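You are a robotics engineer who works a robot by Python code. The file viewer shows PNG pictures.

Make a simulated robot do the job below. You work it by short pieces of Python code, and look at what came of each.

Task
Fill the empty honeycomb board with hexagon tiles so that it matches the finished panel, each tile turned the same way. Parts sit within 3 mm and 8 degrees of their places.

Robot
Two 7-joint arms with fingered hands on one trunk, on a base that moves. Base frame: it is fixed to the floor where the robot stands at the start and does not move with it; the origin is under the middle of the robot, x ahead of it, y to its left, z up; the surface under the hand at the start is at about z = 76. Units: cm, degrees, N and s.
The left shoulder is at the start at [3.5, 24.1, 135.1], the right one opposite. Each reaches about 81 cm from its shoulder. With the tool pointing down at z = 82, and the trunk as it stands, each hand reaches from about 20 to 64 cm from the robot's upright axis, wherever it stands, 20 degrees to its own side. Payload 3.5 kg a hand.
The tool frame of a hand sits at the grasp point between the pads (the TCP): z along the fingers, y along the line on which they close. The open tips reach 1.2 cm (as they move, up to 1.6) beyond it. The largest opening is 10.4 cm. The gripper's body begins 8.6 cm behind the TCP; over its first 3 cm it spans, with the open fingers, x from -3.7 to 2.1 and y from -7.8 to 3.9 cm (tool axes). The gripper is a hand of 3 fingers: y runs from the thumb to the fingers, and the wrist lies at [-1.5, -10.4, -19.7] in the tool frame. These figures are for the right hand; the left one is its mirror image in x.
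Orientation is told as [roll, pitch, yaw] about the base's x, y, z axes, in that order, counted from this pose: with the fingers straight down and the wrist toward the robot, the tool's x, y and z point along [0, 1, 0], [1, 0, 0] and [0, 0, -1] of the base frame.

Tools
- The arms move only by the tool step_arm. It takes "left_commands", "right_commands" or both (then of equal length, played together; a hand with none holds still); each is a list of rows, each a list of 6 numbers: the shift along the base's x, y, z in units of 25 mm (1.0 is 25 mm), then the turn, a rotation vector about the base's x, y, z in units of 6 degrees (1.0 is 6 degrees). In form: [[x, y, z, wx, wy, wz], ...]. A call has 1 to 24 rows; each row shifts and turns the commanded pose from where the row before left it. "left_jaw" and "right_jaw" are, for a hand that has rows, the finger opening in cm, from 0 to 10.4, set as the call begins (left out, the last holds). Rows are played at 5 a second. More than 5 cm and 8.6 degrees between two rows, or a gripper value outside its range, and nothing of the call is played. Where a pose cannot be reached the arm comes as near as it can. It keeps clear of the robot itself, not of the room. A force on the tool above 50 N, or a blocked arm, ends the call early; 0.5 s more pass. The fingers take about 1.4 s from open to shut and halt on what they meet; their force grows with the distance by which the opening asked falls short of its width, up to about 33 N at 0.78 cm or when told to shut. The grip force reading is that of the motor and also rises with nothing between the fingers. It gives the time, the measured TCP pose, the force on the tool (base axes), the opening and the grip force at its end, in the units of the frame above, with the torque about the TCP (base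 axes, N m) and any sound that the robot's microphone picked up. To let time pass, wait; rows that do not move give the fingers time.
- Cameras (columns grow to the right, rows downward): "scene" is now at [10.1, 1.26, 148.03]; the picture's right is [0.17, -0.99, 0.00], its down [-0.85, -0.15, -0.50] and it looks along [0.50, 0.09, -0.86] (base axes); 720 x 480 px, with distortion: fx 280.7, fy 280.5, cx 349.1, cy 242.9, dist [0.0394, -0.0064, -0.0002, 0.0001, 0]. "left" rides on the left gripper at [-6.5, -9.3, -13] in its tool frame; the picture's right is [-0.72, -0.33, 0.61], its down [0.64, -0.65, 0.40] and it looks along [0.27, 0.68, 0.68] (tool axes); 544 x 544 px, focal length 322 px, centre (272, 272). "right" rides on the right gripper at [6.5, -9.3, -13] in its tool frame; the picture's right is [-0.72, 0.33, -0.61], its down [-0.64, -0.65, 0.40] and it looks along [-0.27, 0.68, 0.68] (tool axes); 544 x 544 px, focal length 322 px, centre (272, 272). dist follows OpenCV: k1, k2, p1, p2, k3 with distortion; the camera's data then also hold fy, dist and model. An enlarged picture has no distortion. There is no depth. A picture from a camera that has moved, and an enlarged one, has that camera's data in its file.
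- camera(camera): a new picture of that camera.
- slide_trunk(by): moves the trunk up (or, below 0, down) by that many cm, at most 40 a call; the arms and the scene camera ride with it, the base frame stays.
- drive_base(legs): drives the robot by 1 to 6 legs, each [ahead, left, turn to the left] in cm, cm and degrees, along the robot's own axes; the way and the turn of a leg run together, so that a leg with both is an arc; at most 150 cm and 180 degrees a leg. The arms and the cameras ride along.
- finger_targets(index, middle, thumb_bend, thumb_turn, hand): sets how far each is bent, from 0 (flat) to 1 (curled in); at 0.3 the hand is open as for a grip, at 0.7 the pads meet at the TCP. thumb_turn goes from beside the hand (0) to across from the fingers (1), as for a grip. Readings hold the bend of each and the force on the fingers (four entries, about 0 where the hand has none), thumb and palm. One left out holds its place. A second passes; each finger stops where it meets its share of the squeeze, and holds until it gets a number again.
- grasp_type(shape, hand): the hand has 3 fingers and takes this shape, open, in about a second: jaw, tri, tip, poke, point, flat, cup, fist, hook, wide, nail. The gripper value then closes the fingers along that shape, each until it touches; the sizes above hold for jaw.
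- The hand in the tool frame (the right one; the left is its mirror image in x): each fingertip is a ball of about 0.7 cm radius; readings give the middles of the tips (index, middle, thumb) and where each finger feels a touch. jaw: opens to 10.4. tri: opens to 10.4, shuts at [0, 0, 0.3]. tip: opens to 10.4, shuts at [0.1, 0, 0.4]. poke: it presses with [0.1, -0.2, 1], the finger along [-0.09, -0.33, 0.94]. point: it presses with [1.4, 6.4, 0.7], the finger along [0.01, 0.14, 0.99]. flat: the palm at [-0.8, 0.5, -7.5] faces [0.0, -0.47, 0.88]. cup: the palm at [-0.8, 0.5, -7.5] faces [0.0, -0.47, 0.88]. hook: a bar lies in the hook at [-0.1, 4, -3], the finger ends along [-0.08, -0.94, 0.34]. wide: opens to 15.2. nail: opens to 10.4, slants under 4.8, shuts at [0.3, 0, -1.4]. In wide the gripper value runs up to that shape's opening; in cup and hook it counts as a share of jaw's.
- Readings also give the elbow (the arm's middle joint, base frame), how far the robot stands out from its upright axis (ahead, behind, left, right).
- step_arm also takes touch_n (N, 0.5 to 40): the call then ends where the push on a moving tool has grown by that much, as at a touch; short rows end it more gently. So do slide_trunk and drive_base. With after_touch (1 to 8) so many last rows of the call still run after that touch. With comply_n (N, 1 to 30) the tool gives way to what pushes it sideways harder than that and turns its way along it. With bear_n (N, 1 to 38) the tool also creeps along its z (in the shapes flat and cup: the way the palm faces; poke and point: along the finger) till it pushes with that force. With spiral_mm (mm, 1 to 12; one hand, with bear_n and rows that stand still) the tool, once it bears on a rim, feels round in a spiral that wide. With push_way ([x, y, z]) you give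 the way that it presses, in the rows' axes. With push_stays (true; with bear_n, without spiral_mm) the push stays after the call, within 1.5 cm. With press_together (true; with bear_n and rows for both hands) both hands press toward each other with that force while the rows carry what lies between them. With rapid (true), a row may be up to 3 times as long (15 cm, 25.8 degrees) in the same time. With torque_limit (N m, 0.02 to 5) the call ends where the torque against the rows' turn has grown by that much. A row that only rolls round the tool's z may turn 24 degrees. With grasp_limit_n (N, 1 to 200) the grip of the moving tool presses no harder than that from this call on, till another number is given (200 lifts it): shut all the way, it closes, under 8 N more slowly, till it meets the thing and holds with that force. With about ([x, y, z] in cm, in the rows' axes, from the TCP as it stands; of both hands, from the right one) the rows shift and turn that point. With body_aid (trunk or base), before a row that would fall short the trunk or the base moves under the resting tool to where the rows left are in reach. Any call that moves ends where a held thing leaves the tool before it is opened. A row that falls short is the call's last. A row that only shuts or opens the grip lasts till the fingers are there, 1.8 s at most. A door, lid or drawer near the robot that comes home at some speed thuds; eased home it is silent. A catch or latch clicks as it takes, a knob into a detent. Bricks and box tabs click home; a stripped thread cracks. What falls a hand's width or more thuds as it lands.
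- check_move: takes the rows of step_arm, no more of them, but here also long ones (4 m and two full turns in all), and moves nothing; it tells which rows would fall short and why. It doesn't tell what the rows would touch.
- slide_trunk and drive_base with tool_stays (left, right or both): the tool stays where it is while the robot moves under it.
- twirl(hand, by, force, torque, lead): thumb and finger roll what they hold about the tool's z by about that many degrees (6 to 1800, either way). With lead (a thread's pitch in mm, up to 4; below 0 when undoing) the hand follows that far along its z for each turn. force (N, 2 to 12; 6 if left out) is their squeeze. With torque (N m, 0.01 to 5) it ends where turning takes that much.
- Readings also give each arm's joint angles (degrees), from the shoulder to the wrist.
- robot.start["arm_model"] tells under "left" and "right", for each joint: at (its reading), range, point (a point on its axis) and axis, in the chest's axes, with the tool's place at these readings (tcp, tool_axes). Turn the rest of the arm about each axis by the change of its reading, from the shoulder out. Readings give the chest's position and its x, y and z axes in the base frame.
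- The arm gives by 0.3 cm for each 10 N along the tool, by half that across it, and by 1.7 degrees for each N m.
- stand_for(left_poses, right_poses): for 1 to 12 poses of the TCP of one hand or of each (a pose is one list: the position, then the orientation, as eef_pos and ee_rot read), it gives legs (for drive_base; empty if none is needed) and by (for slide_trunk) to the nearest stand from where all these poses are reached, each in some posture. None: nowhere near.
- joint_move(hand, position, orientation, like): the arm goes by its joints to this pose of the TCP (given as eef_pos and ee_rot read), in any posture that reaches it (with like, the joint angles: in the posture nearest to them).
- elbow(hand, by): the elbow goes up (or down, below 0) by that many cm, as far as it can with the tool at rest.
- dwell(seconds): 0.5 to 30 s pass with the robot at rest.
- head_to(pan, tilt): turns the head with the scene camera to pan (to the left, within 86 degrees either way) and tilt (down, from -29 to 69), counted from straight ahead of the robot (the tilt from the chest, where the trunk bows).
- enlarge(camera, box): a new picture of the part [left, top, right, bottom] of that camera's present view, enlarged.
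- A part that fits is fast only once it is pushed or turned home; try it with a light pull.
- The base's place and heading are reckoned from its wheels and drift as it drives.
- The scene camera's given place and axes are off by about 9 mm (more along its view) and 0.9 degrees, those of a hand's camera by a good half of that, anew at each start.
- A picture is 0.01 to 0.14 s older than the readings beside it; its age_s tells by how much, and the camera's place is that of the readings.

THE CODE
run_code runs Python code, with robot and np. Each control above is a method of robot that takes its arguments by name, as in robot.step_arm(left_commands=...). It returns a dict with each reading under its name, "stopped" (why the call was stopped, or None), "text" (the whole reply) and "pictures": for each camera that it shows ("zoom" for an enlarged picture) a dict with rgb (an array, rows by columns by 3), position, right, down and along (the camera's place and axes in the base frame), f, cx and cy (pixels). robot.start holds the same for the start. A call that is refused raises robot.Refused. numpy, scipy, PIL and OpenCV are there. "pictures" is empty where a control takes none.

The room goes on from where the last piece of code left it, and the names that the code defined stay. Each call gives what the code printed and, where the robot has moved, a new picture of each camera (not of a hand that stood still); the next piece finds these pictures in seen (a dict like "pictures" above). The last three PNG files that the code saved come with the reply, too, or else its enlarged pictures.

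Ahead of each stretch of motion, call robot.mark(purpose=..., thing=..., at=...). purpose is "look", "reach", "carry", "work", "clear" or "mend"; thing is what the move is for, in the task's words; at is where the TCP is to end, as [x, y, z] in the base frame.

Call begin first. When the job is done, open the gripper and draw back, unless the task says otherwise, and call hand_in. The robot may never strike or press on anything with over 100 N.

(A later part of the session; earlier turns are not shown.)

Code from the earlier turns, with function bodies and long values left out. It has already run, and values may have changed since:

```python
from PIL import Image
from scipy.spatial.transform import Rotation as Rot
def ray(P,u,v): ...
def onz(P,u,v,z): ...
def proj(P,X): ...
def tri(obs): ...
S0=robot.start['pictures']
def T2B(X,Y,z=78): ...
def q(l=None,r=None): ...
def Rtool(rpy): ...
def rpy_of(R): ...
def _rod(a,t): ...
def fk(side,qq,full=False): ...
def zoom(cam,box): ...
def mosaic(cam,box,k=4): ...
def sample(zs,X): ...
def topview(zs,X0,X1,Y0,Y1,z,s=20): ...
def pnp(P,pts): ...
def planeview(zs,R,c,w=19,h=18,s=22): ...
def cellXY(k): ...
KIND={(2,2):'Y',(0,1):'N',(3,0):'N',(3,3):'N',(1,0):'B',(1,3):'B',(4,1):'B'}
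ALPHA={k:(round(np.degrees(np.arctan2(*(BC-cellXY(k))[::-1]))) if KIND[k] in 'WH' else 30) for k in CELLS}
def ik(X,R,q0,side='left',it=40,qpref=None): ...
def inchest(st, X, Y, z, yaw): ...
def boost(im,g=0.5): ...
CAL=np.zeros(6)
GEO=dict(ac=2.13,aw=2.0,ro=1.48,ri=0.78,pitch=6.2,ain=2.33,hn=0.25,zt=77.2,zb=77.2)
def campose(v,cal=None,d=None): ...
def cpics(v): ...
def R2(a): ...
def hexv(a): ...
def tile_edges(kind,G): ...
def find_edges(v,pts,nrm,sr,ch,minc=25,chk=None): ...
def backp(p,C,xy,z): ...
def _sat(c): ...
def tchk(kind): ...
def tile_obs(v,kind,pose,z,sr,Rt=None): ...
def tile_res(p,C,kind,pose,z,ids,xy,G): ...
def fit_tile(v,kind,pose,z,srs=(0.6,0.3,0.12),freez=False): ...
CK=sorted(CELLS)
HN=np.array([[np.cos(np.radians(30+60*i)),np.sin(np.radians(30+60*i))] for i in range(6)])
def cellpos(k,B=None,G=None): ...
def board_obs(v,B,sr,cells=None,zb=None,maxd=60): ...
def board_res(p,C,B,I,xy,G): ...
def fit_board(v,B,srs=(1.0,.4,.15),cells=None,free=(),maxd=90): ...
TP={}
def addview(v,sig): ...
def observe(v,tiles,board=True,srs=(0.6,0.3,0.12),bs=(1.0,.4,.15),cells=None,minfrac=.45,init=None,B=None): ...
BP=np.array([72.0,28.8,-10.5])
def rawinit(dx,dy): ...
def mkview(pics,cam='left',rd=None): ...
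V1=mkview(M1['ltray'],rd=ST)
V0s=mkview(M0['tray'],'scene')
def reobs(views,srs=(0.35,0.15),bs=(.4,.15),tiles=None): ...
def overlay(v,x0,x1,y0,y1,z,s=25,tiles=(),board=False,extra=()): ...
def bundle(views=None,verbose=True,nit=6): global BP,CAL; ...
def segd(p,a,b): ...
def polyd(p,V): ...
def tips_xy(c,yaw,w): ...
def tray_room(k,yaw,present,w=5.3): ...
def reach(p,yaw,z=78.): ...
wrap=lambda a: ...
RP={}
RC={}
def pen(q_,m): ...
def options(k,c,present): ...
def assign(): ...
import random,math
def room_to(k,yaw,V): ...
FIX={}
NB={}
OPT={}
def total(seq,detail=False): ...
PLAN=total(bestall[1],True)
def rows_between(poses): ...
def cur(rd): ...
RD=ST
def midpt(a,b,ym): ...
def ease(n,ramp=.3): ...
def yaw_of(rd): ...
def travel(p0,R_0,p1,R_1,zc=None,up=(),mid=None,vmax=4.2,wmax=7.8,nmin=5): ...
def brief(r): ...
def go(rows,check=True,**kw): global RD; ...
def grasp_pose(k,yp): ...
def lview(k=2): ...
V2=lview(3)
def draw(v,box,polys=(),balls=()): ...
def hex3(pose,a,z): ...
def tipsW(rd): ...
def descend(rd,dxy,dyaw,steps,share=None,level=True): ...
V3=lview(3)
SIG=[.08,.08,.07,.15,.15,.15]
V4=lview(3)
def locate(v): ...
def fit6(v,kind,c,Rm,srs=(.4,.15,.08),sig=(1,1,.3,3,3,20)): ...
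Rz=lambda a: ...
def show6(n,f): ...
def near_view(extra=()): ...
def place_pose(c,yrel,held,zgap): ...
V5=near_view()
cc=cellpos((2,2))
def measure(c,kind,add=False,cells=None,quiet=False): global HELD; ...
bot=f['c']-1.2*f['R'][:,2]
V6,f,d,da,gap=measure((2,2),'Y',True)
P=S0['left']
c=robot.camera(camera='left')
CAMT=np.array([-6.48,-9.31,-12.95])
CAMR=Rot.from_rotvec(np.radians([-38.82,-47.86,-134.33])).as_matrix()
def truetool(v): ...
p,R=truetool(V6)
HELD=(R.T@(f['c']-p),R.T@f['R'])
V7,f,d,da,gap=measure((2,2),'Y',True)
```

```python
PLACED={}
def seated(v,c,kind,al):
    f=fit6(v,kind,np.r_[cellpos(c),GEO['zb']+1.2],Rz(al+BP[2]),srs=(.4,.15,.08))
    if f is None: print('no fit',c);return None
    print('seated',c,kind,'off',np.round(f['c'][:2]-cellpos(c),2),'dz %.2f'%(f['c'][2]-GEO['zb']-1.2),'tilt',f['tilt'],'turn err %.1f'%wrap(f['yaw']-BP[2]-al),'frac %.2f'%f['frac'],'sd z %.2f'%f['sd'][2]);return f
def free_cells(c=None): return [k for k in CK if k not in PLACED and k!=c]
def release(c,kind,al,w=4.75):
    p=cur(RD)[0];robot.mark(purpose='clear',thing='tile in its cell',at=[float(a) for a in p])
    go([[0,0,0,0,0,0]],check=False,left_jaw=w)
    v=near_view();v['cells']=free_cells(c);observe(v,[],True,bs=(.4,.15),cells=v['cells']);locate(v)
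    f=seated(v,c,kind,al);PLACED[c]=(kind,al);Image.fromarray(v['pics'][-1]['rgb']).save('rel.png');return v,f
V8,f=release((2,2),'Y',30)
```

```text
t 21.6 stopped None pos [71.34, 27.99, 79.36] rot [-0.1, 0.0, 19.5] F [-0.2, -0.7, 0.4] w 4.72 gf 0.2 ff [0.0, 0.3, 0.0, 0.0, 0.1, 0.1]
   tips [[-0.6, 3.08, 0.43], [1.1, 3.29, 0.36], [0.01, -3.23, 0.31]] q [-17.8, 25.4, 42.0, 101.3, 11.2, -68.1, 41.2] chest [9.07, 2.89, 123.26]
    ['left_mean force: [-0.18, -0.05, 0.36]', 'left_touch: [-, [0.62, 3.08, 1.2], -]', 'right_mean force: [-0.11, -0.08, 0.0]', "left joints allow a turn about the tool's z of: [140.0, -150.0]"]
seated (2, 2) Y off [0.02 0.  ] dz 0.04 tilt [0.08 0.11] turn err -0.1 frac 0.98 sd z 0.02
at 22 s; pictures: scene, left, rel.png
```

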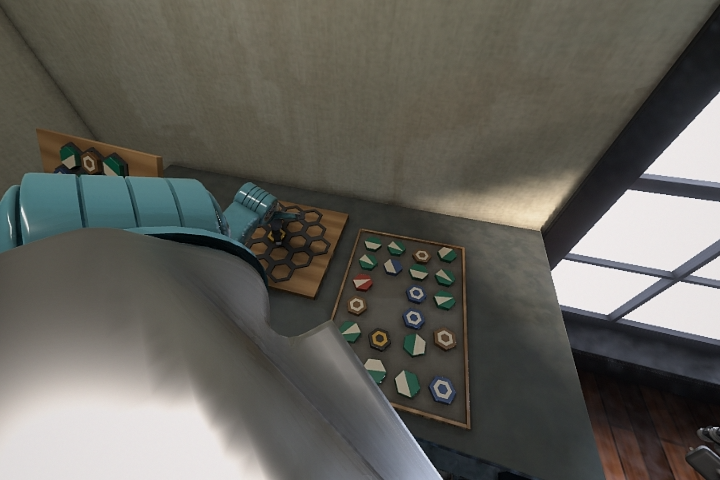

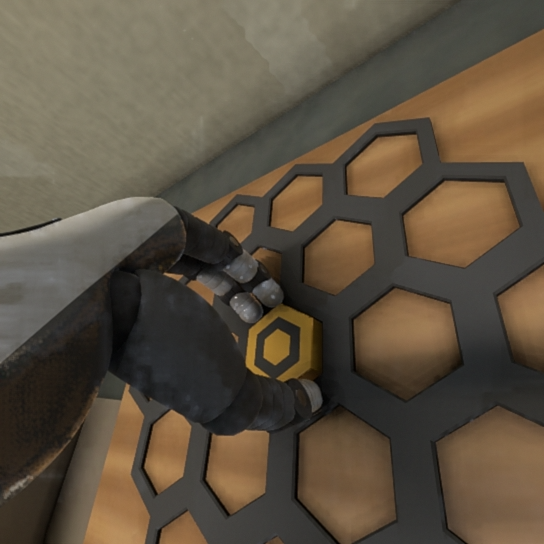

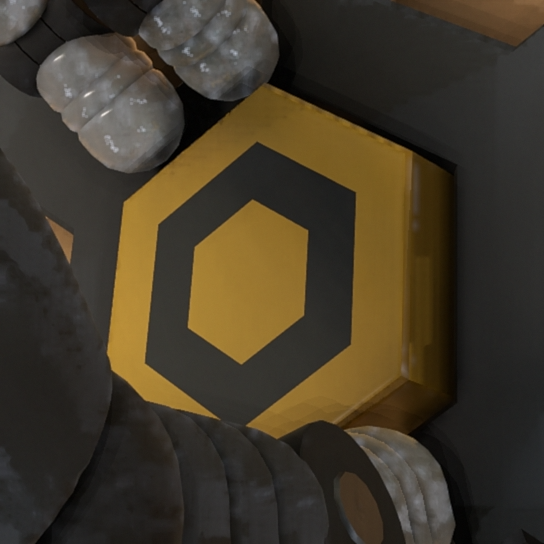

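```python
bundle(verbose=False);print(CAL,BP,{k:round(a,3) for k,a in GEO.items()})
XOFF=0.27;ZOFF=0.14;TAKEN={'Y'}
def route(p1,R_1,zc,up,down,mid=None,**kw):
    v=mkview([robot.camera(camera='left')['pictures']['left']]);p0=(cur(RD)[0]+truetool(v)[0])/2;R_0=cur(RD)[1]
    a=np.array(p1)+[0,0,sum(down)]
    if mid is None: mid=midpt(p0[:2],a[:2],(rpy_of(R_0)[2]+rpy_of(R_1)[2])/2)
    rows=travel(p0,R_0,a,R_1,zc=zc,up=up,mid=mid,**kw)
    dn=[[0.,0.,-h/2.5,0.,0.,0.] for h in down]
    while len(rows)+len(dn)>24:
        h=dn.pop(0);t=dn[0] if dn else rows[-1];t[2]+=h[2]
    return rows+dn
def approach(k,yp,name,up=(.8,1.6),zc=82.6,mid=None,**kw):
    g,y=grasp_pose(k,yp);robot.mark(purpose='reach',thing=name,at=[float(g[0]),float(g[1]),GEO['zt']+ZOFF])
    go(route(np.r_[g,80.4],Rtool([0,0,y]),zc,up,(.5,),mid,**kw))
def aim(k):
    v=near_view();ks=[j for j in TP if j not in TAKEN]
    observe(v,ks,False,srs=(.6,.3,.12));locate(v);v['T']={};observe(v,ks,False,srs=(.25,.12));locate(v)
    f=fit6(v,k[0],np.r_[TP[k][:2],GEO['zt']],Rz(TP[k][2]),srs=(.6,.3,.12,.08),sig=(1,1,.03,.3,.3,20));show6(k,f)
    p,R=truetool(v);y0=rpy_of(R)[2];da=(f['yaw']-y0+30)%60-30
    d=f['c'][:2]-R2(y0+da)@[0,XOFF]-p[:2];h=p[2]-f['c'][2]-ZOFF
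    print('   view d',v['d'],'tiles',list(v['T']),'map err',f['c'][:2]-TP[k][:2],'| to go',d,'turn %.2f down %.2f'%(da,h))
    addview(v,SIG);return v,f,d,da,h
approach('N2',-16,'brown ring tile')
v,f,d,da,h=aim('N2');Image.fromarray(v['pics'][-1]['rgb']).save('a.png')
```

```text
[-0.06 -0.25 -0.06 -0.12 -0.14 -0.26] [71.15 28.37 -9.89] {'ac': 2.115, 'aw': 2.122, 'ro': 1.503, 'ri': 0.843, 'pitch': 6.18, 'ain': 2.262, 'hn': 0.331, 'zt': 77.979, 'zb': 77.801, 'ww': 1.224}
t 24.6 stopped None pos [52.07, 3.67, 80.53] rot [0.1, 0.0, -15.9] F [-0.3, -0.5, -0.6] w 4.73 gf 0.0 ff [0.0, 0.0, 0.0, 0.0, 0.0, 0.0]
   tips [[-0.6, 3.08, 0.43], [1.16, 3.17, 0.39], [0.01, -3.23, 0.31]] q [-22.6, 11.1, 4.8, 133.6, -9.9, -75.4, 37.7] chest [9.13, 2.85, 123.39]
    ["left joints allow a turn about the tool's z of: [270.0, -30.0]"]
N2 c [52.08  3.95 77.98] yaw -16.19 tilt [0.1  0.01] sd [0.013, 0.005, 0.019, 0.157, 0.153, 0.192] frac 0.91 rms 0.004 [15  7 10 15 15 15  8  8  8  8  8  8]
   view d [ 0.08  0.07 -0.01  0.11  0.03 -0.06] tiles ['H1', 'N1', 'H3', 'W3', 'B1', 'W4', 'N2', 'B2', 'W5'] map err [ 0. -0.] | to go [-0.13  0.04] turn -0.28 down 2.42
at 25 s; pictures: scene, left, a.png
```

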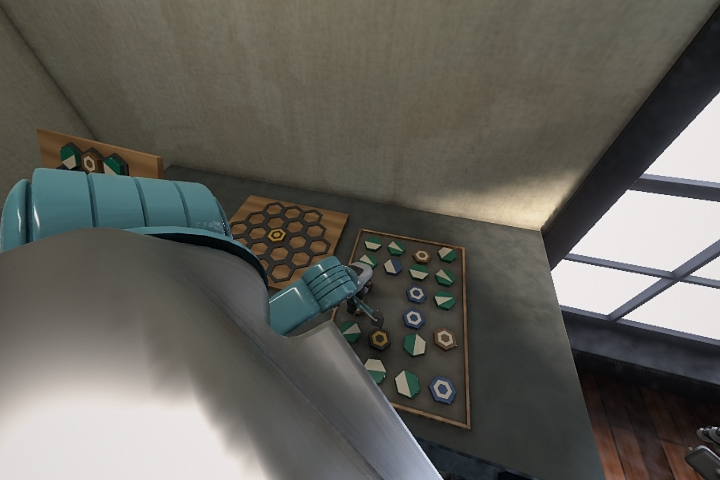

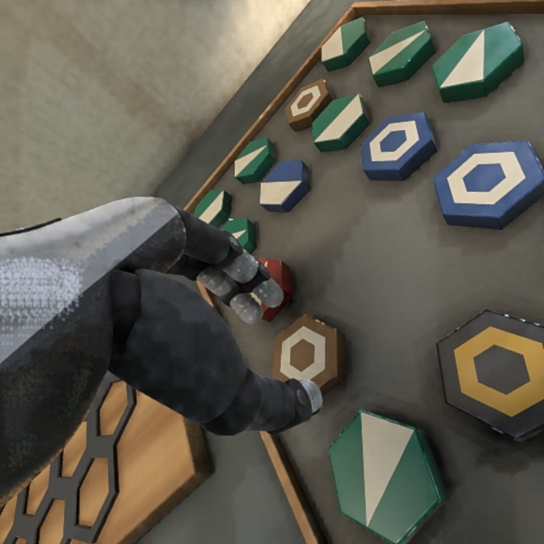

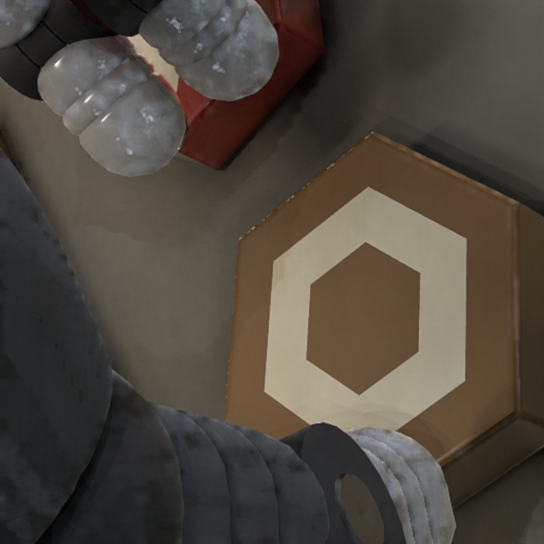

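```python
def grab(k,d,da,h,w=5.15):
    global HELD
    r=go(descend(RD,d,da,np.array([.17,.2,.2,.2,.15,.08])*h,share=[.6,.4]),left_jaw=w,touch_n=4)
    if r['stopped']: raise RuntimeError('touched on the way down')
    go([[0,0,0,0,0,0]],check=False,left_jaw=3.4,grasp_limit_n=9)
    TAKEN.add(k)
    v=mkview([zoom('left',[222,285,342,405])],rd=RD);p,R=truetool(v)
    a=yaw_of(RD)+wrap(TP[k][2]-yaw_of(RD));a=yaw_of(RD)+60*round((a-yaw_of(RD))/60)
    f=fit6(v,k[0],p+R@[XOFF,0,ZOFF],Rz(a),srs=(.5,.2,.08));show6('grasped',f)
    HELD=(R.T@(f['c']-p),R.T@f['R']);print('   in tool',HELD[0]);Image.fromarray(v['pics'][0]['rgb']).save('grasp.png')
    if not(3.5<RD['left_grip_width']<4.4 and RD['left_grip_force']>5 and np.abs(f['tilt']).max()<4): raise RuntimeError('odd grasp')
def carry(k,c,yrel,name,gap=1.55,zc=83.0,mid=None,**kw):
    pt,Rn,al=place_pose(c,yrel,HELD,gap)
    if k[0] in 'HW': assert abs(wrap(al-ALPHA[c]))<2,(al,ALPHA[c])
    robot.mark(purpose='carry',thing=name,at=[float(pt[0]),float(pt[1]),float(pt[2]-gap+.3)])
    go(route(pt,Rn,zc,(.7,1.5),(.6,.3),mid,**kw));return al
grab('N2',d,da,h)
al=carry('N2',(0,1),30,'brown ring tile to the top middle cell')
v,f,d,da,gap=measure((0,1),'N',True,free_cells());Image.fromarray(v['pics'][-1]['rgb']).save('a.png')
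```

```text
t 26.2 stopped None pos [51.84, 3.74, 78.08] rot [0.0, 0.0, -16.4] F [-0.6, -0.7, 0.9] w 5.05 gf 0.0 ff [0.0, 0.4, 0.1, 0.0, 0.0, 0.0]
   tips [[-0.55, 3.19, 0.42], [1.02, 3.23, 0.44], [0.04, -3.44, 0.38]] q [-23.9, 12.3, 3.2, 129.3, -11.0, -70.1, 40.6] chest [9.11, 2.84, 123.37]
    ['left_touch: [-, [1.24, 4.7, 0.13], -]', "left joints allow a turn about the tool's z of: [80.0, -30.0]"]
t 27.3 stopped None pos [51.86, 3.75, 78.05] rot [0.0, 0.0, -16.4] F [-0.3, -0.3, -0.4] w 4.05 gf 8.7 ff [5.0, 2.4, 0.1, 0.0, 7.5, 0.0]
   tips [[-0.6, 2.71, 0.41], [1.1, 2.69, 0.32], [-0.02, -2.82, 0.26]] q [-23.9, 12.3, 3.2, 129.3, -10.9, -70.1, 40.6] chest [9.13, 2.84, 123.36]
    ['left_mean force: [0.0, -0.11, -0.23]', 'left_touch: [[-0.58, 2.23, 0.41], [1.14, 2.12, 0.42], [0.01, -2.2, 0.37]]', 'right_mean force: [0.05, 0.11, 0.46]', "left joints allow a turn about the tool's z of: [80.0, -30.0]"]
grasped c [51.84  4.   78.05] yaw -16.45 tilt [ 1.12 -0.01] sd [0.015, 0.006, 0.019, 0.146, 0.146, 0.19] frac 0.99 rms 0.004 [15 13 15 15 15 15  8  8  8  8  8  8]
   in tool [ 0.22 -0.05 -0.02]
t 30.9 stopped None pos [81.97, 26.5, 80.49] rot [0.2, 0.1, 19.9] F [-0.2, 0.1, -0.4] w 3.77 gf 9.0 ff [5.2, 2.5, 0.0, 0.0, 7.6, 0.1]
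   tips [[-0.5, 2.59, 0.4], [1.1, 2.69, 0.32], [-0.02, -2.82, 0.26]] q [1.9, 38.2, 34.0, 76.2, 11.8, -64.8, 38.0] chest [9.13, 2.85, 123.37]
    ['left_touch: [[-0.56, 2.14, 0.4], [1.11, 2.21, 0.46], [0.02, -2.2, 0.34]]', "left joints allow a turn about the tool's z of: [80.0, -80.0]"]
held c [81.76 26.6  80.54] yaw 19.47 tilt [ 0.58 -0.83] sd [0.009, 0.014, 0.02, 0.159, 0.154, 0.193] frac 0.99 rms 0.008 [15 13 15 15 15 15  8  8  8  8  8  8]
   view d [-0.21 -0.03 -0.07 -0.12  0.07 -0.11] n 169 mad 0.007 in tool [ 0.25 -0.1   0.05] | to go [-0.051, -0.088] turn 0.64 gap 1.54 alpha 29.4 want 30
at 31 s; pictures: scene, left, grasp.png, a.png
```

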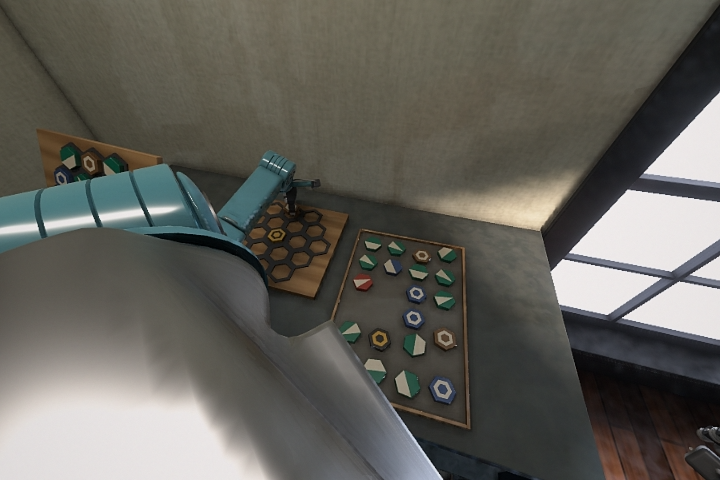

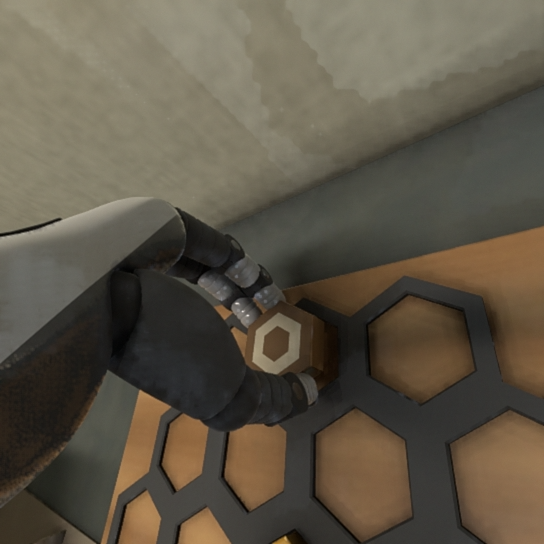

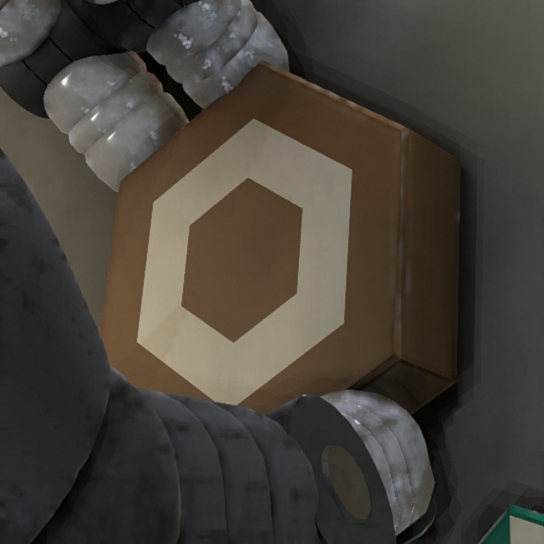

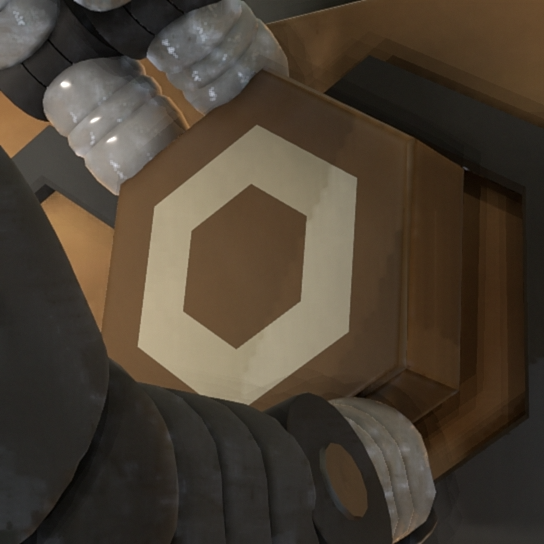

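```python
def insert(c,kind,d,da,gap):
    h=gap-.62;steps=list(np.array([.12,.28,.36,.24])*h)+[.11,.1,.09,.09,.09,.09,.09]
    go(descend(RD,d,da,steps,share=[.7,.3],level=False),touch_n=1.8)
    return measure(c,kind,False,free_cells())
v,f,d,da,gap=insert((0,1),'N',d,da,gap);Image.fromarray(v['pics'][-1]['rgb']).save('a.png')
Image.fromarray(zoom('scene',[255,160,335,230])['rgb']).save('b.png')
```

```text
t 33.2 stopped stopped in row 9 (left hand): the force on the tool changed by as much as was asked; the commanded pose now lies on the row's line, as far along as the tool got pos [81.78, 26.28, 79.46] rot [-0.2, 0.1, 20.7] F [0.9, -1.3, -0.3] w 3.79 gf 8.9 ff [6.3, 2.4, 0.1, 0.0, 7.7, 0.0]
   tips [[-0.5, 2.59, 0.4], [1.1, 2.69, 0.32], [-0.02, -2.82, 0.26]] q [2.5, 37.2, 33.5, 74.6, 10.6, -63.2, 39.0] chest [9.12, 2.84, 123.37]
    ['left_touch: [[-0.66, 2.21, 0.59], [1.07, 2.14, 0.42], [0.04, -2.36, 0.33]]', "left joints allow a turn about the tool's z of: [80.0, -70.0]", "stopped in row 9 (left hand): the force on the tool changed by as much as was asked; the commanded pose now lies on the row's line, as far along as the tool got"]
held c [81.6  26.44 79.38] yaw 20.15 tilt [ 0.4  -0.74] sd [0.009, 0.014, 0.02, 0.16, 0.156, 0.193] frac 0.98 rms 0.006 [15 13 14 15 15 15  8  8  8  8  8  8]
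   view d [-0.09  0.08  0.09 -0.06  0.09 -0.07] n 168 mad 0.006 in tool [ 0.26 -0.13  0.05] | to go [0.097, 0.076] turn -0.05 gap 0.37 alpha 30.0 want 30
at 33 s; pictures: scene, left, a.png, b.png
```

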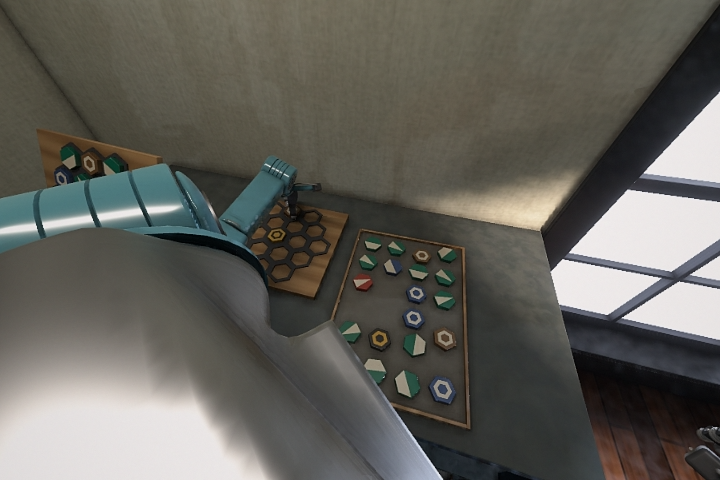

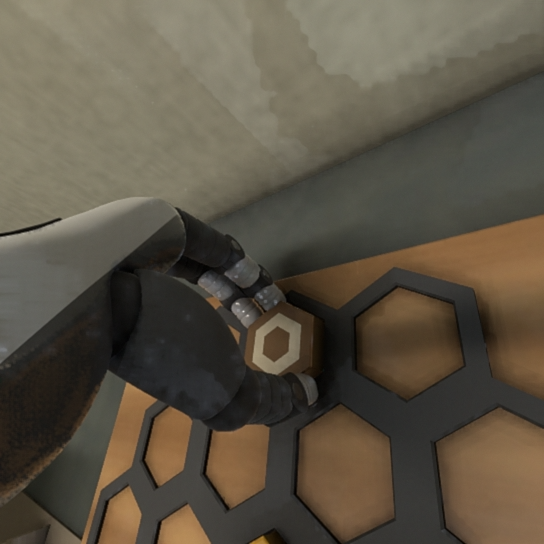

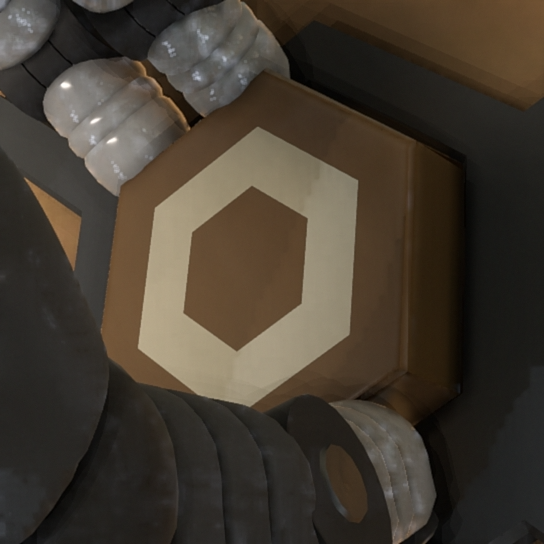

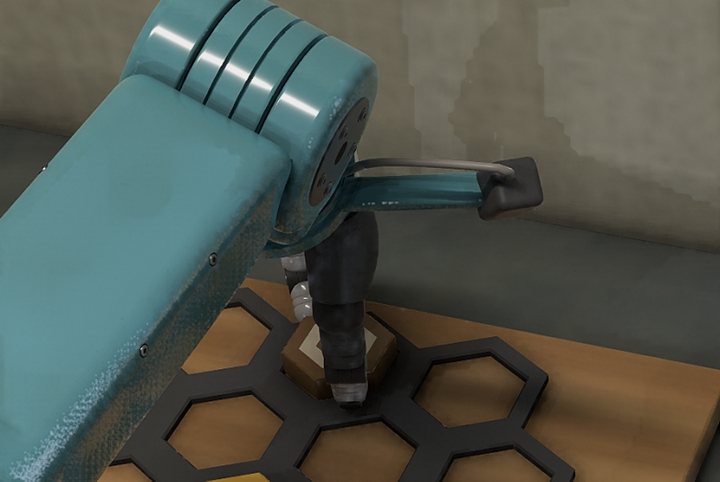

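```python
def worst(d): return np.abs(HN@R2(BP[2]).T@d).max()
def nudge(c,kind,d,da):
    go(descend(RD,d,da,[.0,.06,.07,.07],share=[1.],level=False),touch_n=1.8)
    return measure(c,kind,False,free_cells())
v,f,d,da,gap=nudge((0,1),'N',d,da)
if worst(d)<.07: v,f=release((0,1),'N',al)
```

```text
t 34.7 stopped stopped in row 4 (left hand): the force on the tool changed by as much as was asked; the commanded pose now lies on the row's line, as far along as the tool got pos [82.0, 26.36, 79.52] rot [-0.2, 0.1, 20.7] F [0.0, -0.4, 0.6] w 3.91 gf 8.9 ff [7.1, 2.3, 0.0, 0.0, 8.2, 0.1]
   tips [[-0.5, 2.59, 0.4], [1.1, 2.69, 0.32], [-0.02, -2.82, 0.26]] q [2.6, 37.3, 33.4, 74.3, 10.6, -63.2, 38.9] chest [9.12, 2.84, 123.37]
    ['left_touch: [[-0.59, 2.16, 0.51], [1.02, 2.04, 0.42], [0.01, -2.26, 0.31]]', "left joints allow a turn about the tool's z of: [80.0, -70.0]", "stopped in row 4 (left hand): the force on the tool changed by as much as was asked; the commanded pose now lies on the row's line, as far along as the tool got"]
held c [81.71 26.42 79.42] yaw 21.14 tilt [ 1.52 -0.28] sd [0.008, 0.013, 0.018, 0.149, 0.146, 0.186] frac 1.00 rms 0.005 [15 15 15 15 15 15  8  8  8  8  8  8]
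   view d [ 0.07  0.03  0.05 -0.23 -0.03 -0.02] n 167 mad 0.007 in tool [ 0.21 -0.1   0.01] | to go [0.016, 0.102] turn -1.03 gap 0.42 alpha 31.0 want 30
at 35 s; pictures: scene, 361_zoom.png, 362_zoom.png, 363_zoom.png
```

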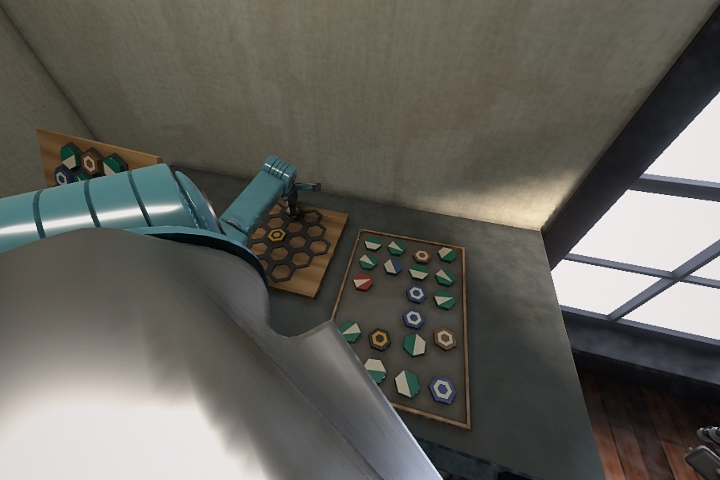

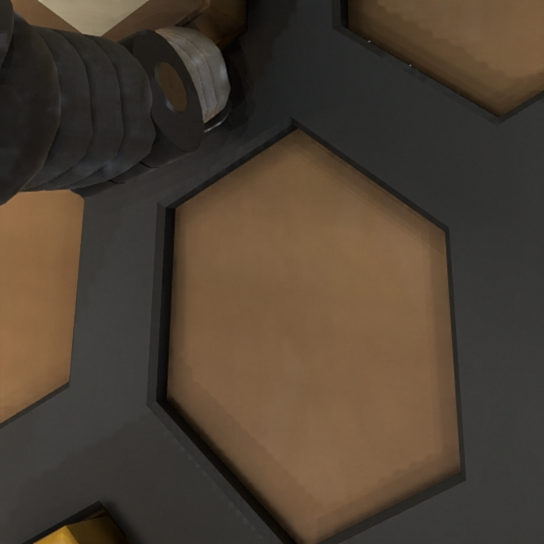

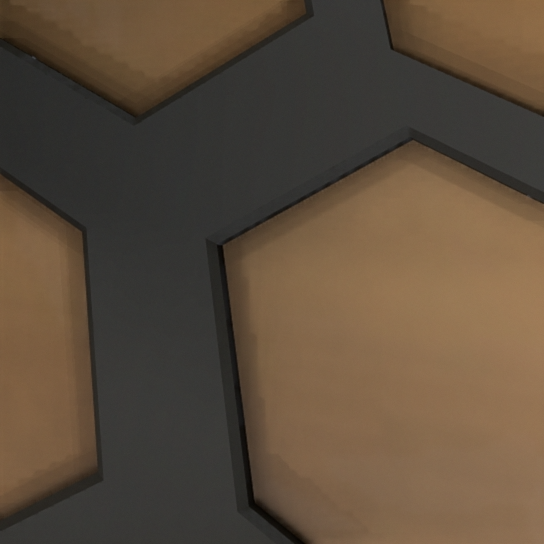

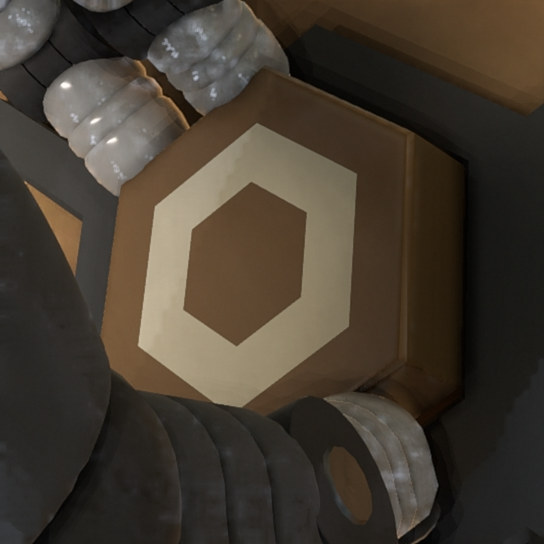

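```python
v,f=release((0,1),'N',al)
```

```text
t 35.9 stopped None pos [82.0, 26.36, 79.51] rot [-0.2, 0.1, 20.7] F [-0.2, 0.7, -0.2] w 4.75 gf 0.0 ff [0.0, 0.0, 0.1, 0.0, 0.0, 0.1]
   tips [[-0.61, 3.11, 0.37], [1.13, 3.04, 0.36], [0.06, -3.18, 0.33]] q [2.7, 37.3, 33.4, 74.3, 10.6, -63.2, 38.9] chest [9.12, 2.85, 123.37]
    ['left_mean force: [-0.08, -0.23, 0.26]', 'right_mean force: [0.12, 0.06, -0.05]', "left joints allow a turn about the tool's z of: [80.0, -70.0]"]
seated (0, 1) N off [-0.    0.03] dz 0.10 tilt [0.06 0.15] turn err -0.6 frac 1.00 sd z 0.02
at 36 s; pictures: scene, left, rel.png
```

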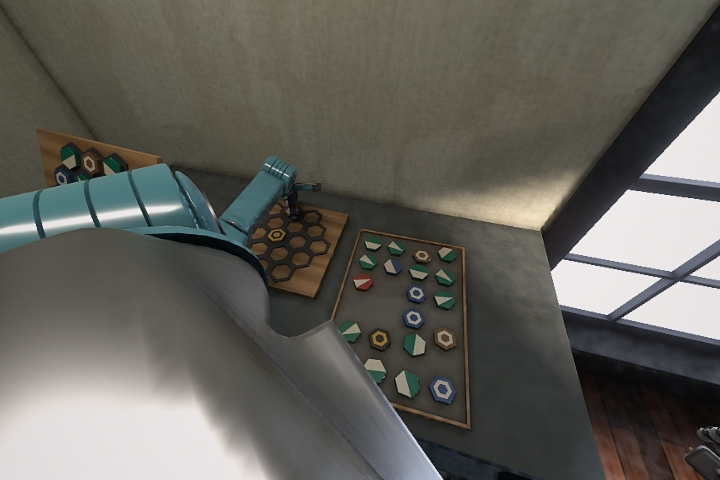

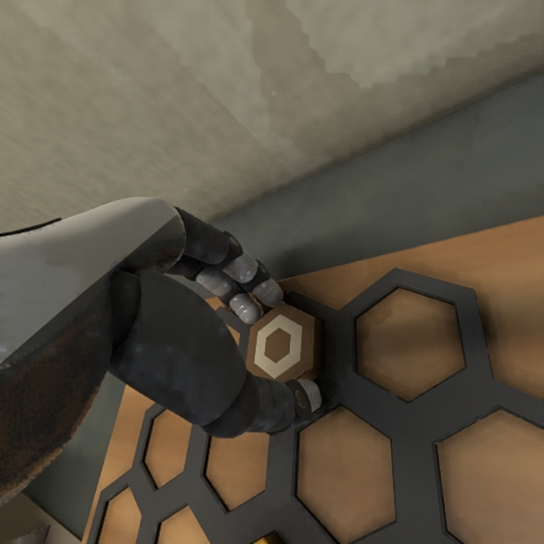

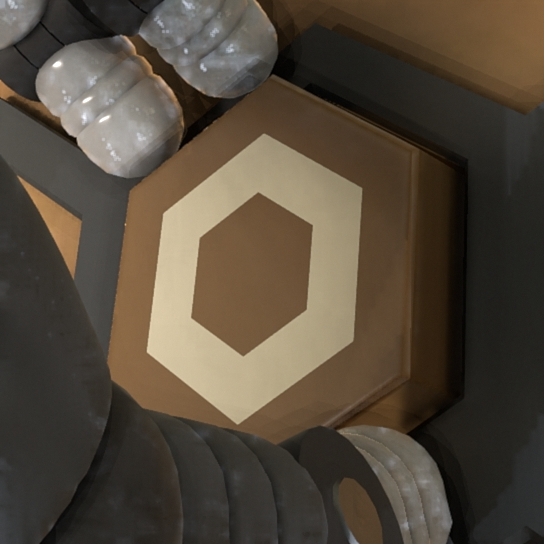

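```python
bundle(verbose=False);print(CAL,BP,{k:round(a,3) for k,a in GEO.items()})
OTHER={'xb':np.array([81-328/20,13-351/20,-10.]),'xr':np.array([81-441/20,13-200/20,-8.]),'xk':np.array([81-726/20,13-291/20,-16.])}
shift=np.mean([TP['H1'][:2]-[72.45,1.01],TP['B3'][:2]-[36.02,-13.84],TP['W6'][:2]-[39.04,6.08],TP['W3'][:2]-[62.73,-17.88]],0);print(shift)
overlay(V0s,30,81,-24,13,GEO['zt'],20,TP).save('a.png')
```

```text
[-0.15 -0.23 -0.01 -0.17 -0.16 -0.3 ] [71.19 28.49 -9.81] {'ac': 2.117, 'aw': 2.12, 'ro': 1.504, 'ri': 0.843, 'pitch': 6.185, 'ain': 2.262, 'hn': 0.327, 'zt': 77.978, 'zb': 77.805, 'ww': 1.223}
[-0.2   0.05]
at 36 s; pictures: a.png
```

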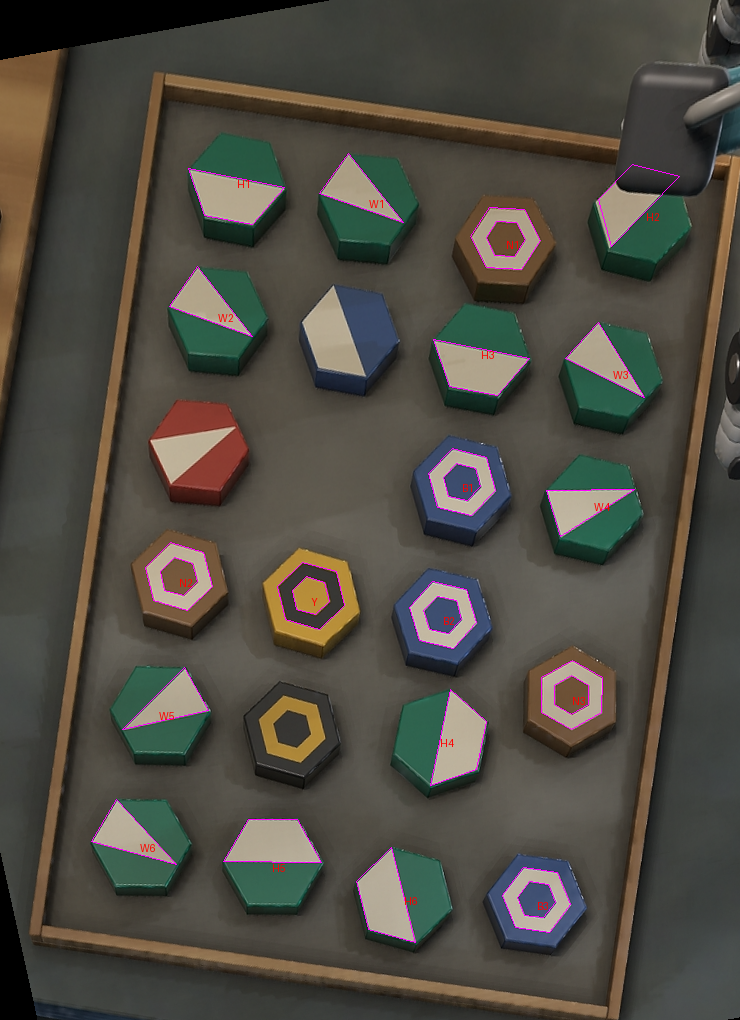

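```python
px2=lambda u,v:np.array([81-v/20,13-u/20])
OTHER={'xb':np.r_[px2(350,332),-10.],'xr':np.r_[px2(199,445),-7.],'xk':np.r_[px2(292,730),-16.]}
TRAY=np.array([px2(165,84),px2(733,160),px2(607,1005),px2(45,926)]);TP['H2'][:2]=px2(640,212)
def tips_xy(c,yaw,w=None):
    ey=R2(yaw)@[1,0];ex=R2(yaw)@[0,1];g=2.18+.22+.7
    return [c+ey*(g+e)+s*.85*ex for e in (0,.78) for s in (-1,1)]+[c-ey*(g+e)-.28*ex for e in (0,.3)]
def room_to(k,yaw,V): return min(polyd(p,V)-.7 for p in tips_xy(TP[k][:2],yaw))
def build():
    global RP,RC,FIX,NB,OPT
    left=[k for k in TP if k not in TAKEN];RP={};RC={};FIX={};NB={};OPT={}
    for k in left:
        for i in range(6):
            y=wrap(TP[k][2]+60*i)
            if -135<y<95:
                ok,q_,m,dp=reach(TP[k][:2],y,78.2)
                if not ok: continue
                RP[k,i]=(y,ok,q_,m)
                FIX[k,i]=min([room_to(k,y,TRAY)]+[room_to(k,y,hexv(2.18)@R2(o[2]).T+o[:2]) for o in OTHER.values()])
                NB[k,i]={j:d for j in left if j!=k and (d:=room_to(k,y,hexv(2.18)@R2(TP[j][2]).T+TP[j][:2]))<.5}
    for c in free_cells():
        for y in (-90,-30,30,90): RC[c,y]=(y+BP[2],)+reach(cellpos(c),y+BP[2],79.4)
    for k in left:
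        for c in free_cells():
            if KIND[c]!=k[0]: continue
            o=[]
            for (kk,i),(yp,ok,q_,m) in RP.items():
                if kk!=k: continue
                for y in (-90,-30,30,90):
                    yc,ok2,q2,m2,dp=RC[c,y]
                    if not ok2 or dp<10.5: continue
                    if k[0] in 'HW' and abs(wrap(TP[k][2]+yc-yp-ALPHA[c]-BP[2]))>5: continue
                    side=lambda s:[j for j in CK if np.linalg.norm(cellpos(j)-cellpos(c)-s*GEO['pitch']*(R2(yc)@[1,0]))<.5]
                    o.append((pen(q_,m)+pen(q2,m2)+max(0,15-dp)*6+((yc-yp)/15)**2+((yp+15)/20)**2+((y-15)/20)**2,i,yp,y,side(1),side(-1)))
            OPT[k,c]=o
FPEN=200
def total(seq,detail=False):
    present=set(TP)-TAKEN;filled=set(PLACED);tot=0;last=yaw_of(RD);det=[]
    for k,c in seq:
        best=(900,None)
        for o in OPT[k,c]:
            room=min([FIX[k,o[1]]]+[d for j,d in NB[k,o[1]].items() if j in present])
            nf=sum(j in filled for j in o[4]);nt=sum(j in filled for j in o[5])
            v=o[0]+max(0,.25-room)*100+max(0,-room)*250+nf*FPEN+nt*4+((o[2]-last)/25)**2
            if v<best[0]: best=(v,o,room,(nf,nt))
        tot+=best[0];present.discard(k);filled.add(c)
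        if best[1]: last=best[1][3]-10;det.append((k,c,round(best[1][2]),best[1][3],round(float(best[2]),2),best[3],round(best[0])))
        else: det.append((k,c,None))
    return det if detail else tot
def search(seq,reps=4,N=30000):
    bestall=(total(seq),seq);n=len(seq)
    for rep in range(reps):
        seq=list(seq);random.shuffle(seq);cur_=total(seq)
        for it in range(N):
            T=50*(1-it/N)**3+.05;s=list(seq);i,j=random.sample(range(n),2);u=random.random()
            if u<.5: s.insert(j,s.pop(i))
            else:
                js=[j for j in range(n) if j!=i and s[j][0][0]==s[i][0][0]]
                if not js: continue
                j=random.choice(js)
                s[i],s[j]=((s[i][0],s[j][1]),(s[j][0],s[i][1])) if u<.75 else ((s[j][0],s[i][1]),(s[i][0],s[j][1]))
            v=total(s)
            if v<cur_ or random.random()<math.exp((cur_-v)/T): seq,cur_=s,v
        print(round(cur_),end=' ')
        if cur_<bestall[0]: bestall=(cur_,seq)
    print();return total(bestall[1],True)
build()
PLAN=search([(p[0],p[1]) for p in PLAN if p[0] not in TAKEN],reps=6)
for p in PLAN: print(p)
```

```text
895 866 861 884 884 884 
('W3', (3, 2), -12, -30, 0.38, (0, 0), 10)
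('W1', (2, 3), -65, -30, 0.82, (0, 1), 19)
('H5', (4, 2), -60, -30, 1.33, (0, 0), 40)
('H4', (4, 0), -41, 30, 0.25, (0, 0), 20)
('B3', (4, 1), -8, 30, 0.6, (0, 0), 5)
('W5', (3, 1), -1, 30, 0.37, (0, 1), 25)
('N3', (3, 3), -31, -30, 1.06, (0, 1), 14)
('H2', (2, 4), -74, -30, -0.37, (0, 1), 179)
('H6', (0, 2), -76, -30, 1.76, (0, 0), 26)
('W6', (2, 1), -121, 90, 0.22, (0, 1), 239)
('N1', (3, 0), 57, 30, 2.29, (0, 1), 47)
('H3', (0, 0), -11, 30, 0.42, (0, 0), 6)
('B1', (1, 3), -14, -30, 0.4, (0, 1), 14)
('H1', (2, 0), -71, 30, 0.64, (0, 1), 70)
('W2', (1, 2), -6, 90, 0.44, (0, 1), 52)
('W4', (1, 1), -13, 90, 2.46, (0, 1), 71)
('B2', (1, 0), -13, 30, 4.56, (0, 1), 23)
at 36 s; pictures: none, as the robot has not moved
```

```python
for kc in OPT: OPT[kc]=[o for o in OPT[kc] if abs(o[3]+BP[2]-o[2])<160 and o[2]>-110]
PLAN=search([(p[0],p[1]) for p in PLAN],reps=8)
def dry(plan):
    prev=(cur(RD)[0][:2],yaw_of(RD));start=prev
    for k,c,yp,y,*rest in plan:
        a=TP[k][:2];b=cellpos(c);yc=y+BP[2];Ra=Rtool([0,0,yp]);Rb=Rtool([0,0,yc]);ym=(yp+yc)/2;y0=(prev[1]+yp)/2
        def arc(a,ya,b,yb,z0,z1):
            m=2*midpt(a,b,(ya+yb)/2)-(a+b)/2
            return [(np.r_[(1-u)**2*a+2*u*(1-u)*m+u*u*b,z1 if u==1 else 82.8],Rtool([0,0,ya+(yb-ya)*u])) for u in (.2,.4,.6,.8,1)]
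        ps=[cur(RD),(np.r_[start[0],82],Rtool([0,0,start[1]])),(np.r_[prev[0],82],Rtool([0,0,prev[1]]))]+arc(*prev,a,yp,82,80.5)+[(np.r_[a,78.1],Ra),(np.r_[a,80.5],Ra)]+arc(a,yp,b,yc,80.5,81)+[(np.r_[b,79.3],Rb)]
        t=robot.check_move(left_commands=rows_between(ps));print(k,c,yp,y,rest,t['text'].split('\n')[0][:200]);prev=(b,yc)
dry(PLAN)
```

```text
1176 955 960 983 980 963 980 954 
B3 (4, 1) -8 30 [0.6, (0, 0), 6] every row is in reach
W5 (3, 1) -1 30 [0.37, (0, 1), 25] every row is in reach
H4 (4, 0) -41 30 [0.25, (0, 0), 26] every row is in reach
W3 (3, 2) -12 -30 [0.38, (0, 1), 14] every row is in reach
W1 (2, 3) -65 -30 [0.82, (0, 1), 19] every row is in reach
H5 (4, 2) -60 -30 [1.33, (0, 0), 40] every row is in reach
H6 (0, 2) -76 -30 [1.76, (0, 0), 26] every row is in reach
W4 (2, 1) -73 90 [-0.24, (0, 1), 244] every row is in reach
W6 (1, 2) -1 90 [0.74, (0, 0), 81] left hand would fall short: row 6, 7 (row 6: joint 4 at its end (1 is at the shoulder); short by 2.8 cm and 5.0 degrees; another posture of the arm reaches the last pose; with body_aid the robot looks
N1 (3, 0) 57 30 [2.29, (0, 1), 47] every row is in reach
H3 (0, 0) -11 30 [0.42, (0, 0), 6] every row is in reach
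B1 (1, 3) -14 -30 [0.4, (0, 1), 14] every row is in reach
H1 (2, 0) -71 30 [0.64, (0, 1), 70] every row is in reach
N3 (3, 3) -31 -30 [1.06, (0, 1), 14] every row is in reach
H2 (2, 4) -74 -30 [-0.37, (0, 1), 179] every row is in reach
W2 (1, 1) -66 90 [0.36, (0, 1), 120] every row is in reach
B2 (1, 0) -13 30 [4.56, (0, 1), 23] every row is in reach
at 36 s; pictures: scene
```

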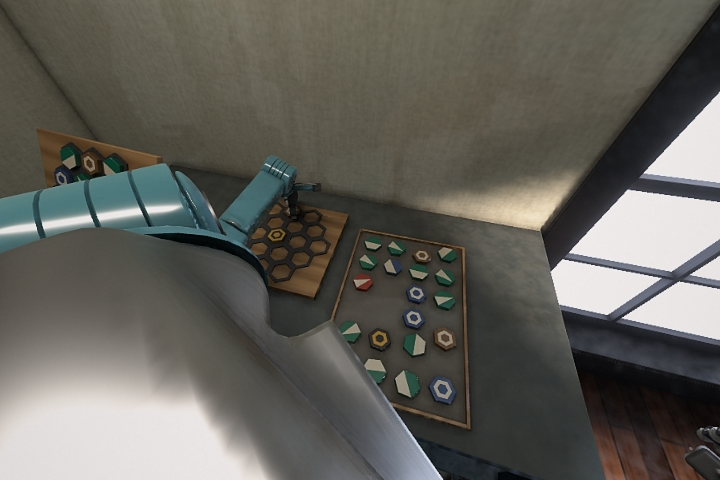

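```python
ZOFF=0.21
NAMES={'B':'blue ring tile','N':'brown ring tile','W':'green wedge tile','H':'green half tile'}
DATA=[]
def fetch(k,c,yp,y,amid=None,cmid=None,w=5.05,azc=82.6,czc=83.0):
    approach(k,yp,NAMES[k[0]],mid=amid,zc=azc)
    v,f,d,da,h=aim(k)
    if np.linalg.norm(d)>.8 or abs(da)>4 or f['frac']<.5 or not 1.8<h<2.9: raise RuntimeError('aim is odd')
    TP[k]=np.r_[f['c'][:2],f['yaw']]
    grab(k,d,da,h,w)
    return bring(k,c,y,cmid,czc)
def bring(k,c,y,cmid=None,czc=83.0):
    al=carry(k,c,y,NAMES[k[0]]+' to row %d, cell %d'%(c[0]+1,c[1]+1),mid=cmid,zc=czc)
    v,f,d,da,gap=measure(c,k[0],True,free_cells());Image.fromarray(v['pics'][-1]['rgb']).save('hover.png')
    return dict(k=k,c=c,al=al,v=v,f=f,d=d,da=da,gap=gap)
J=fetch('B3',(4,1),-8,30)
```

```text
t 41.0 stopped None pos [35.95, -14.1, 80.3] rot [0.0, 0.2, -7.9] F [0.9, -0.3, 0.0] w 4.82 gf 0.0 ff [0.0, 0.0, 0.0, 0.0, 0.1, 0.0]
   tips [[-0.6, 3.02, 0.34], [1.13, 3.04, 0.36], [0.06, -3.18, 0.33]] q [2.0, 0.2, -44.2, 113.9, -40.8, -103.3, 73.0] chest [9.14, 2.83, 123.34]
    ["left joints allow a turn about the tool's z of: [320.0, 0.0]"]
B3 c [ 35.99 -13.85  77.98] yaw -7.93 tilt [ 0.03 -0.05] sd [0.011, 0.006, 0.017, 0.152, 0.143, 0.188] frac 0.99 rms 0.009 [15 15 13 15 15 15  8  8  8  8  8  8]
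   view d [ 0.1   0.04 -0.16  0.04 -0.    0.11] tiles ['N1', 'H3', 'W4', 'N3', 'W5', 'B3'] map err [0.01 0.  ] | to go [-0.09 -0.  ] turn -0.13 down 2.05
t 42.5 stopped None pos [35.88, -14.11, 78.17] rot [0.0, 0.2, -7.9] F [-0.4, -0.1, 0.2] w 4.96 gf 0.0 ff [0.1, 0.1, 0.1, 0.0, 0.1, 0.0]
   tips [[-0.59, 3.22, 0.25], [1.08, 3.18, 0.43], [-0.02, -3.22, 0.28]] q [1.2, 0.5, -43.9, 110.4, -40.6, -99.8, 75.5] chest [9.13, 2.84, 123.35]
    ["left joints allow a turn about the tool's z of: [320.0, 0.0]"]
t 43.7 stopped None pos [35.88, -14.11, 78.14] rot [0.0, 0.1, -7.9] F [-0.6, 0.2, 0.4] w 4.1 gf 8.6 ff [4.1, 2.9, 0.0, 0.0, 7.2, 0.0]
   tips [[-0.64, 2.73, 0.38], [1.08, 2.73, 0.39], [0.03, -2.81, 0.33]] q [1.1, 0.5, -43.9, 110.4, -40.6, -99.7, 75.6] chest [9.12, 2.85, 123.35]
    ['left_mean force: [-0.1, -0.11, 0.01]', 'left_touch: [[-0.57, 2.22, 0.36], [1.07, 2.13, 0.39], [-0.1, -2.24, 0.3]]', 'right_mean force: [-0.05, 0.37, 0.09]', "left joints allow a turn about the tool's z of: [320.0, 0.0]"]
grasped c [ 35.91 -13.79  77.9 ] yaw -7.33 tilt [0.11 0.01] sd [0.013, 0.007, 0.018, 0.151, 0.147, 0.184] frac 1.00 rms 0.003 [15 15 15 15 15 15  8  8  8  8  8  8]
   in tool [ 0.26 -0.03  0.19]
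t 48.6 stopped None pos [60.83, 30.06, 81.0] rot [0.0, -0.3, 19.4] F [-0.4, -0.2, -0.8] w 4.01 gf 9.1 ff [4.4, 3.1, 0.0, 0.0, 7.3, 0.0]
   tips [[-0.64, 2.73, 0.38], [1.08, 2.73, 0.39], [0.03, -2.81, 0.33]] q [-47.1, 24.6, 39.6, 122.2, 12.2, -64.0, 62.6] chest [9.12, 2.85, 123.4]
    ['left_touch: [[-0.6, 2.24, 0.43], [1.1, 2.2, 0.45], [-0.03, -2.21, 0.4]]', "left joints allow a turn about the tool's z of: [40.0, -230.0]"]
held c [60.75 30.21 80.71] yaw 20.30 tilt [-0.75 -0.27] sd [0.009, 0.013, 0.019, 0.157, 0.154, 0.19] frac 0.98 rms 0.003 [15 12 15 15 15 15  8  8  8  8  8  8]
   view d [-0.05 -0.09  0.09 -0.05  0.02 -0.  ] n 417 mad 0.005 in tool [ 0.25 -0.06  0.27] | to go [-0.132, 0.099] turn -0.11 gap 1.71 alpha 30.1 want 30
at 49 s; pictures: scene, left, grasp.png, hover.png
```

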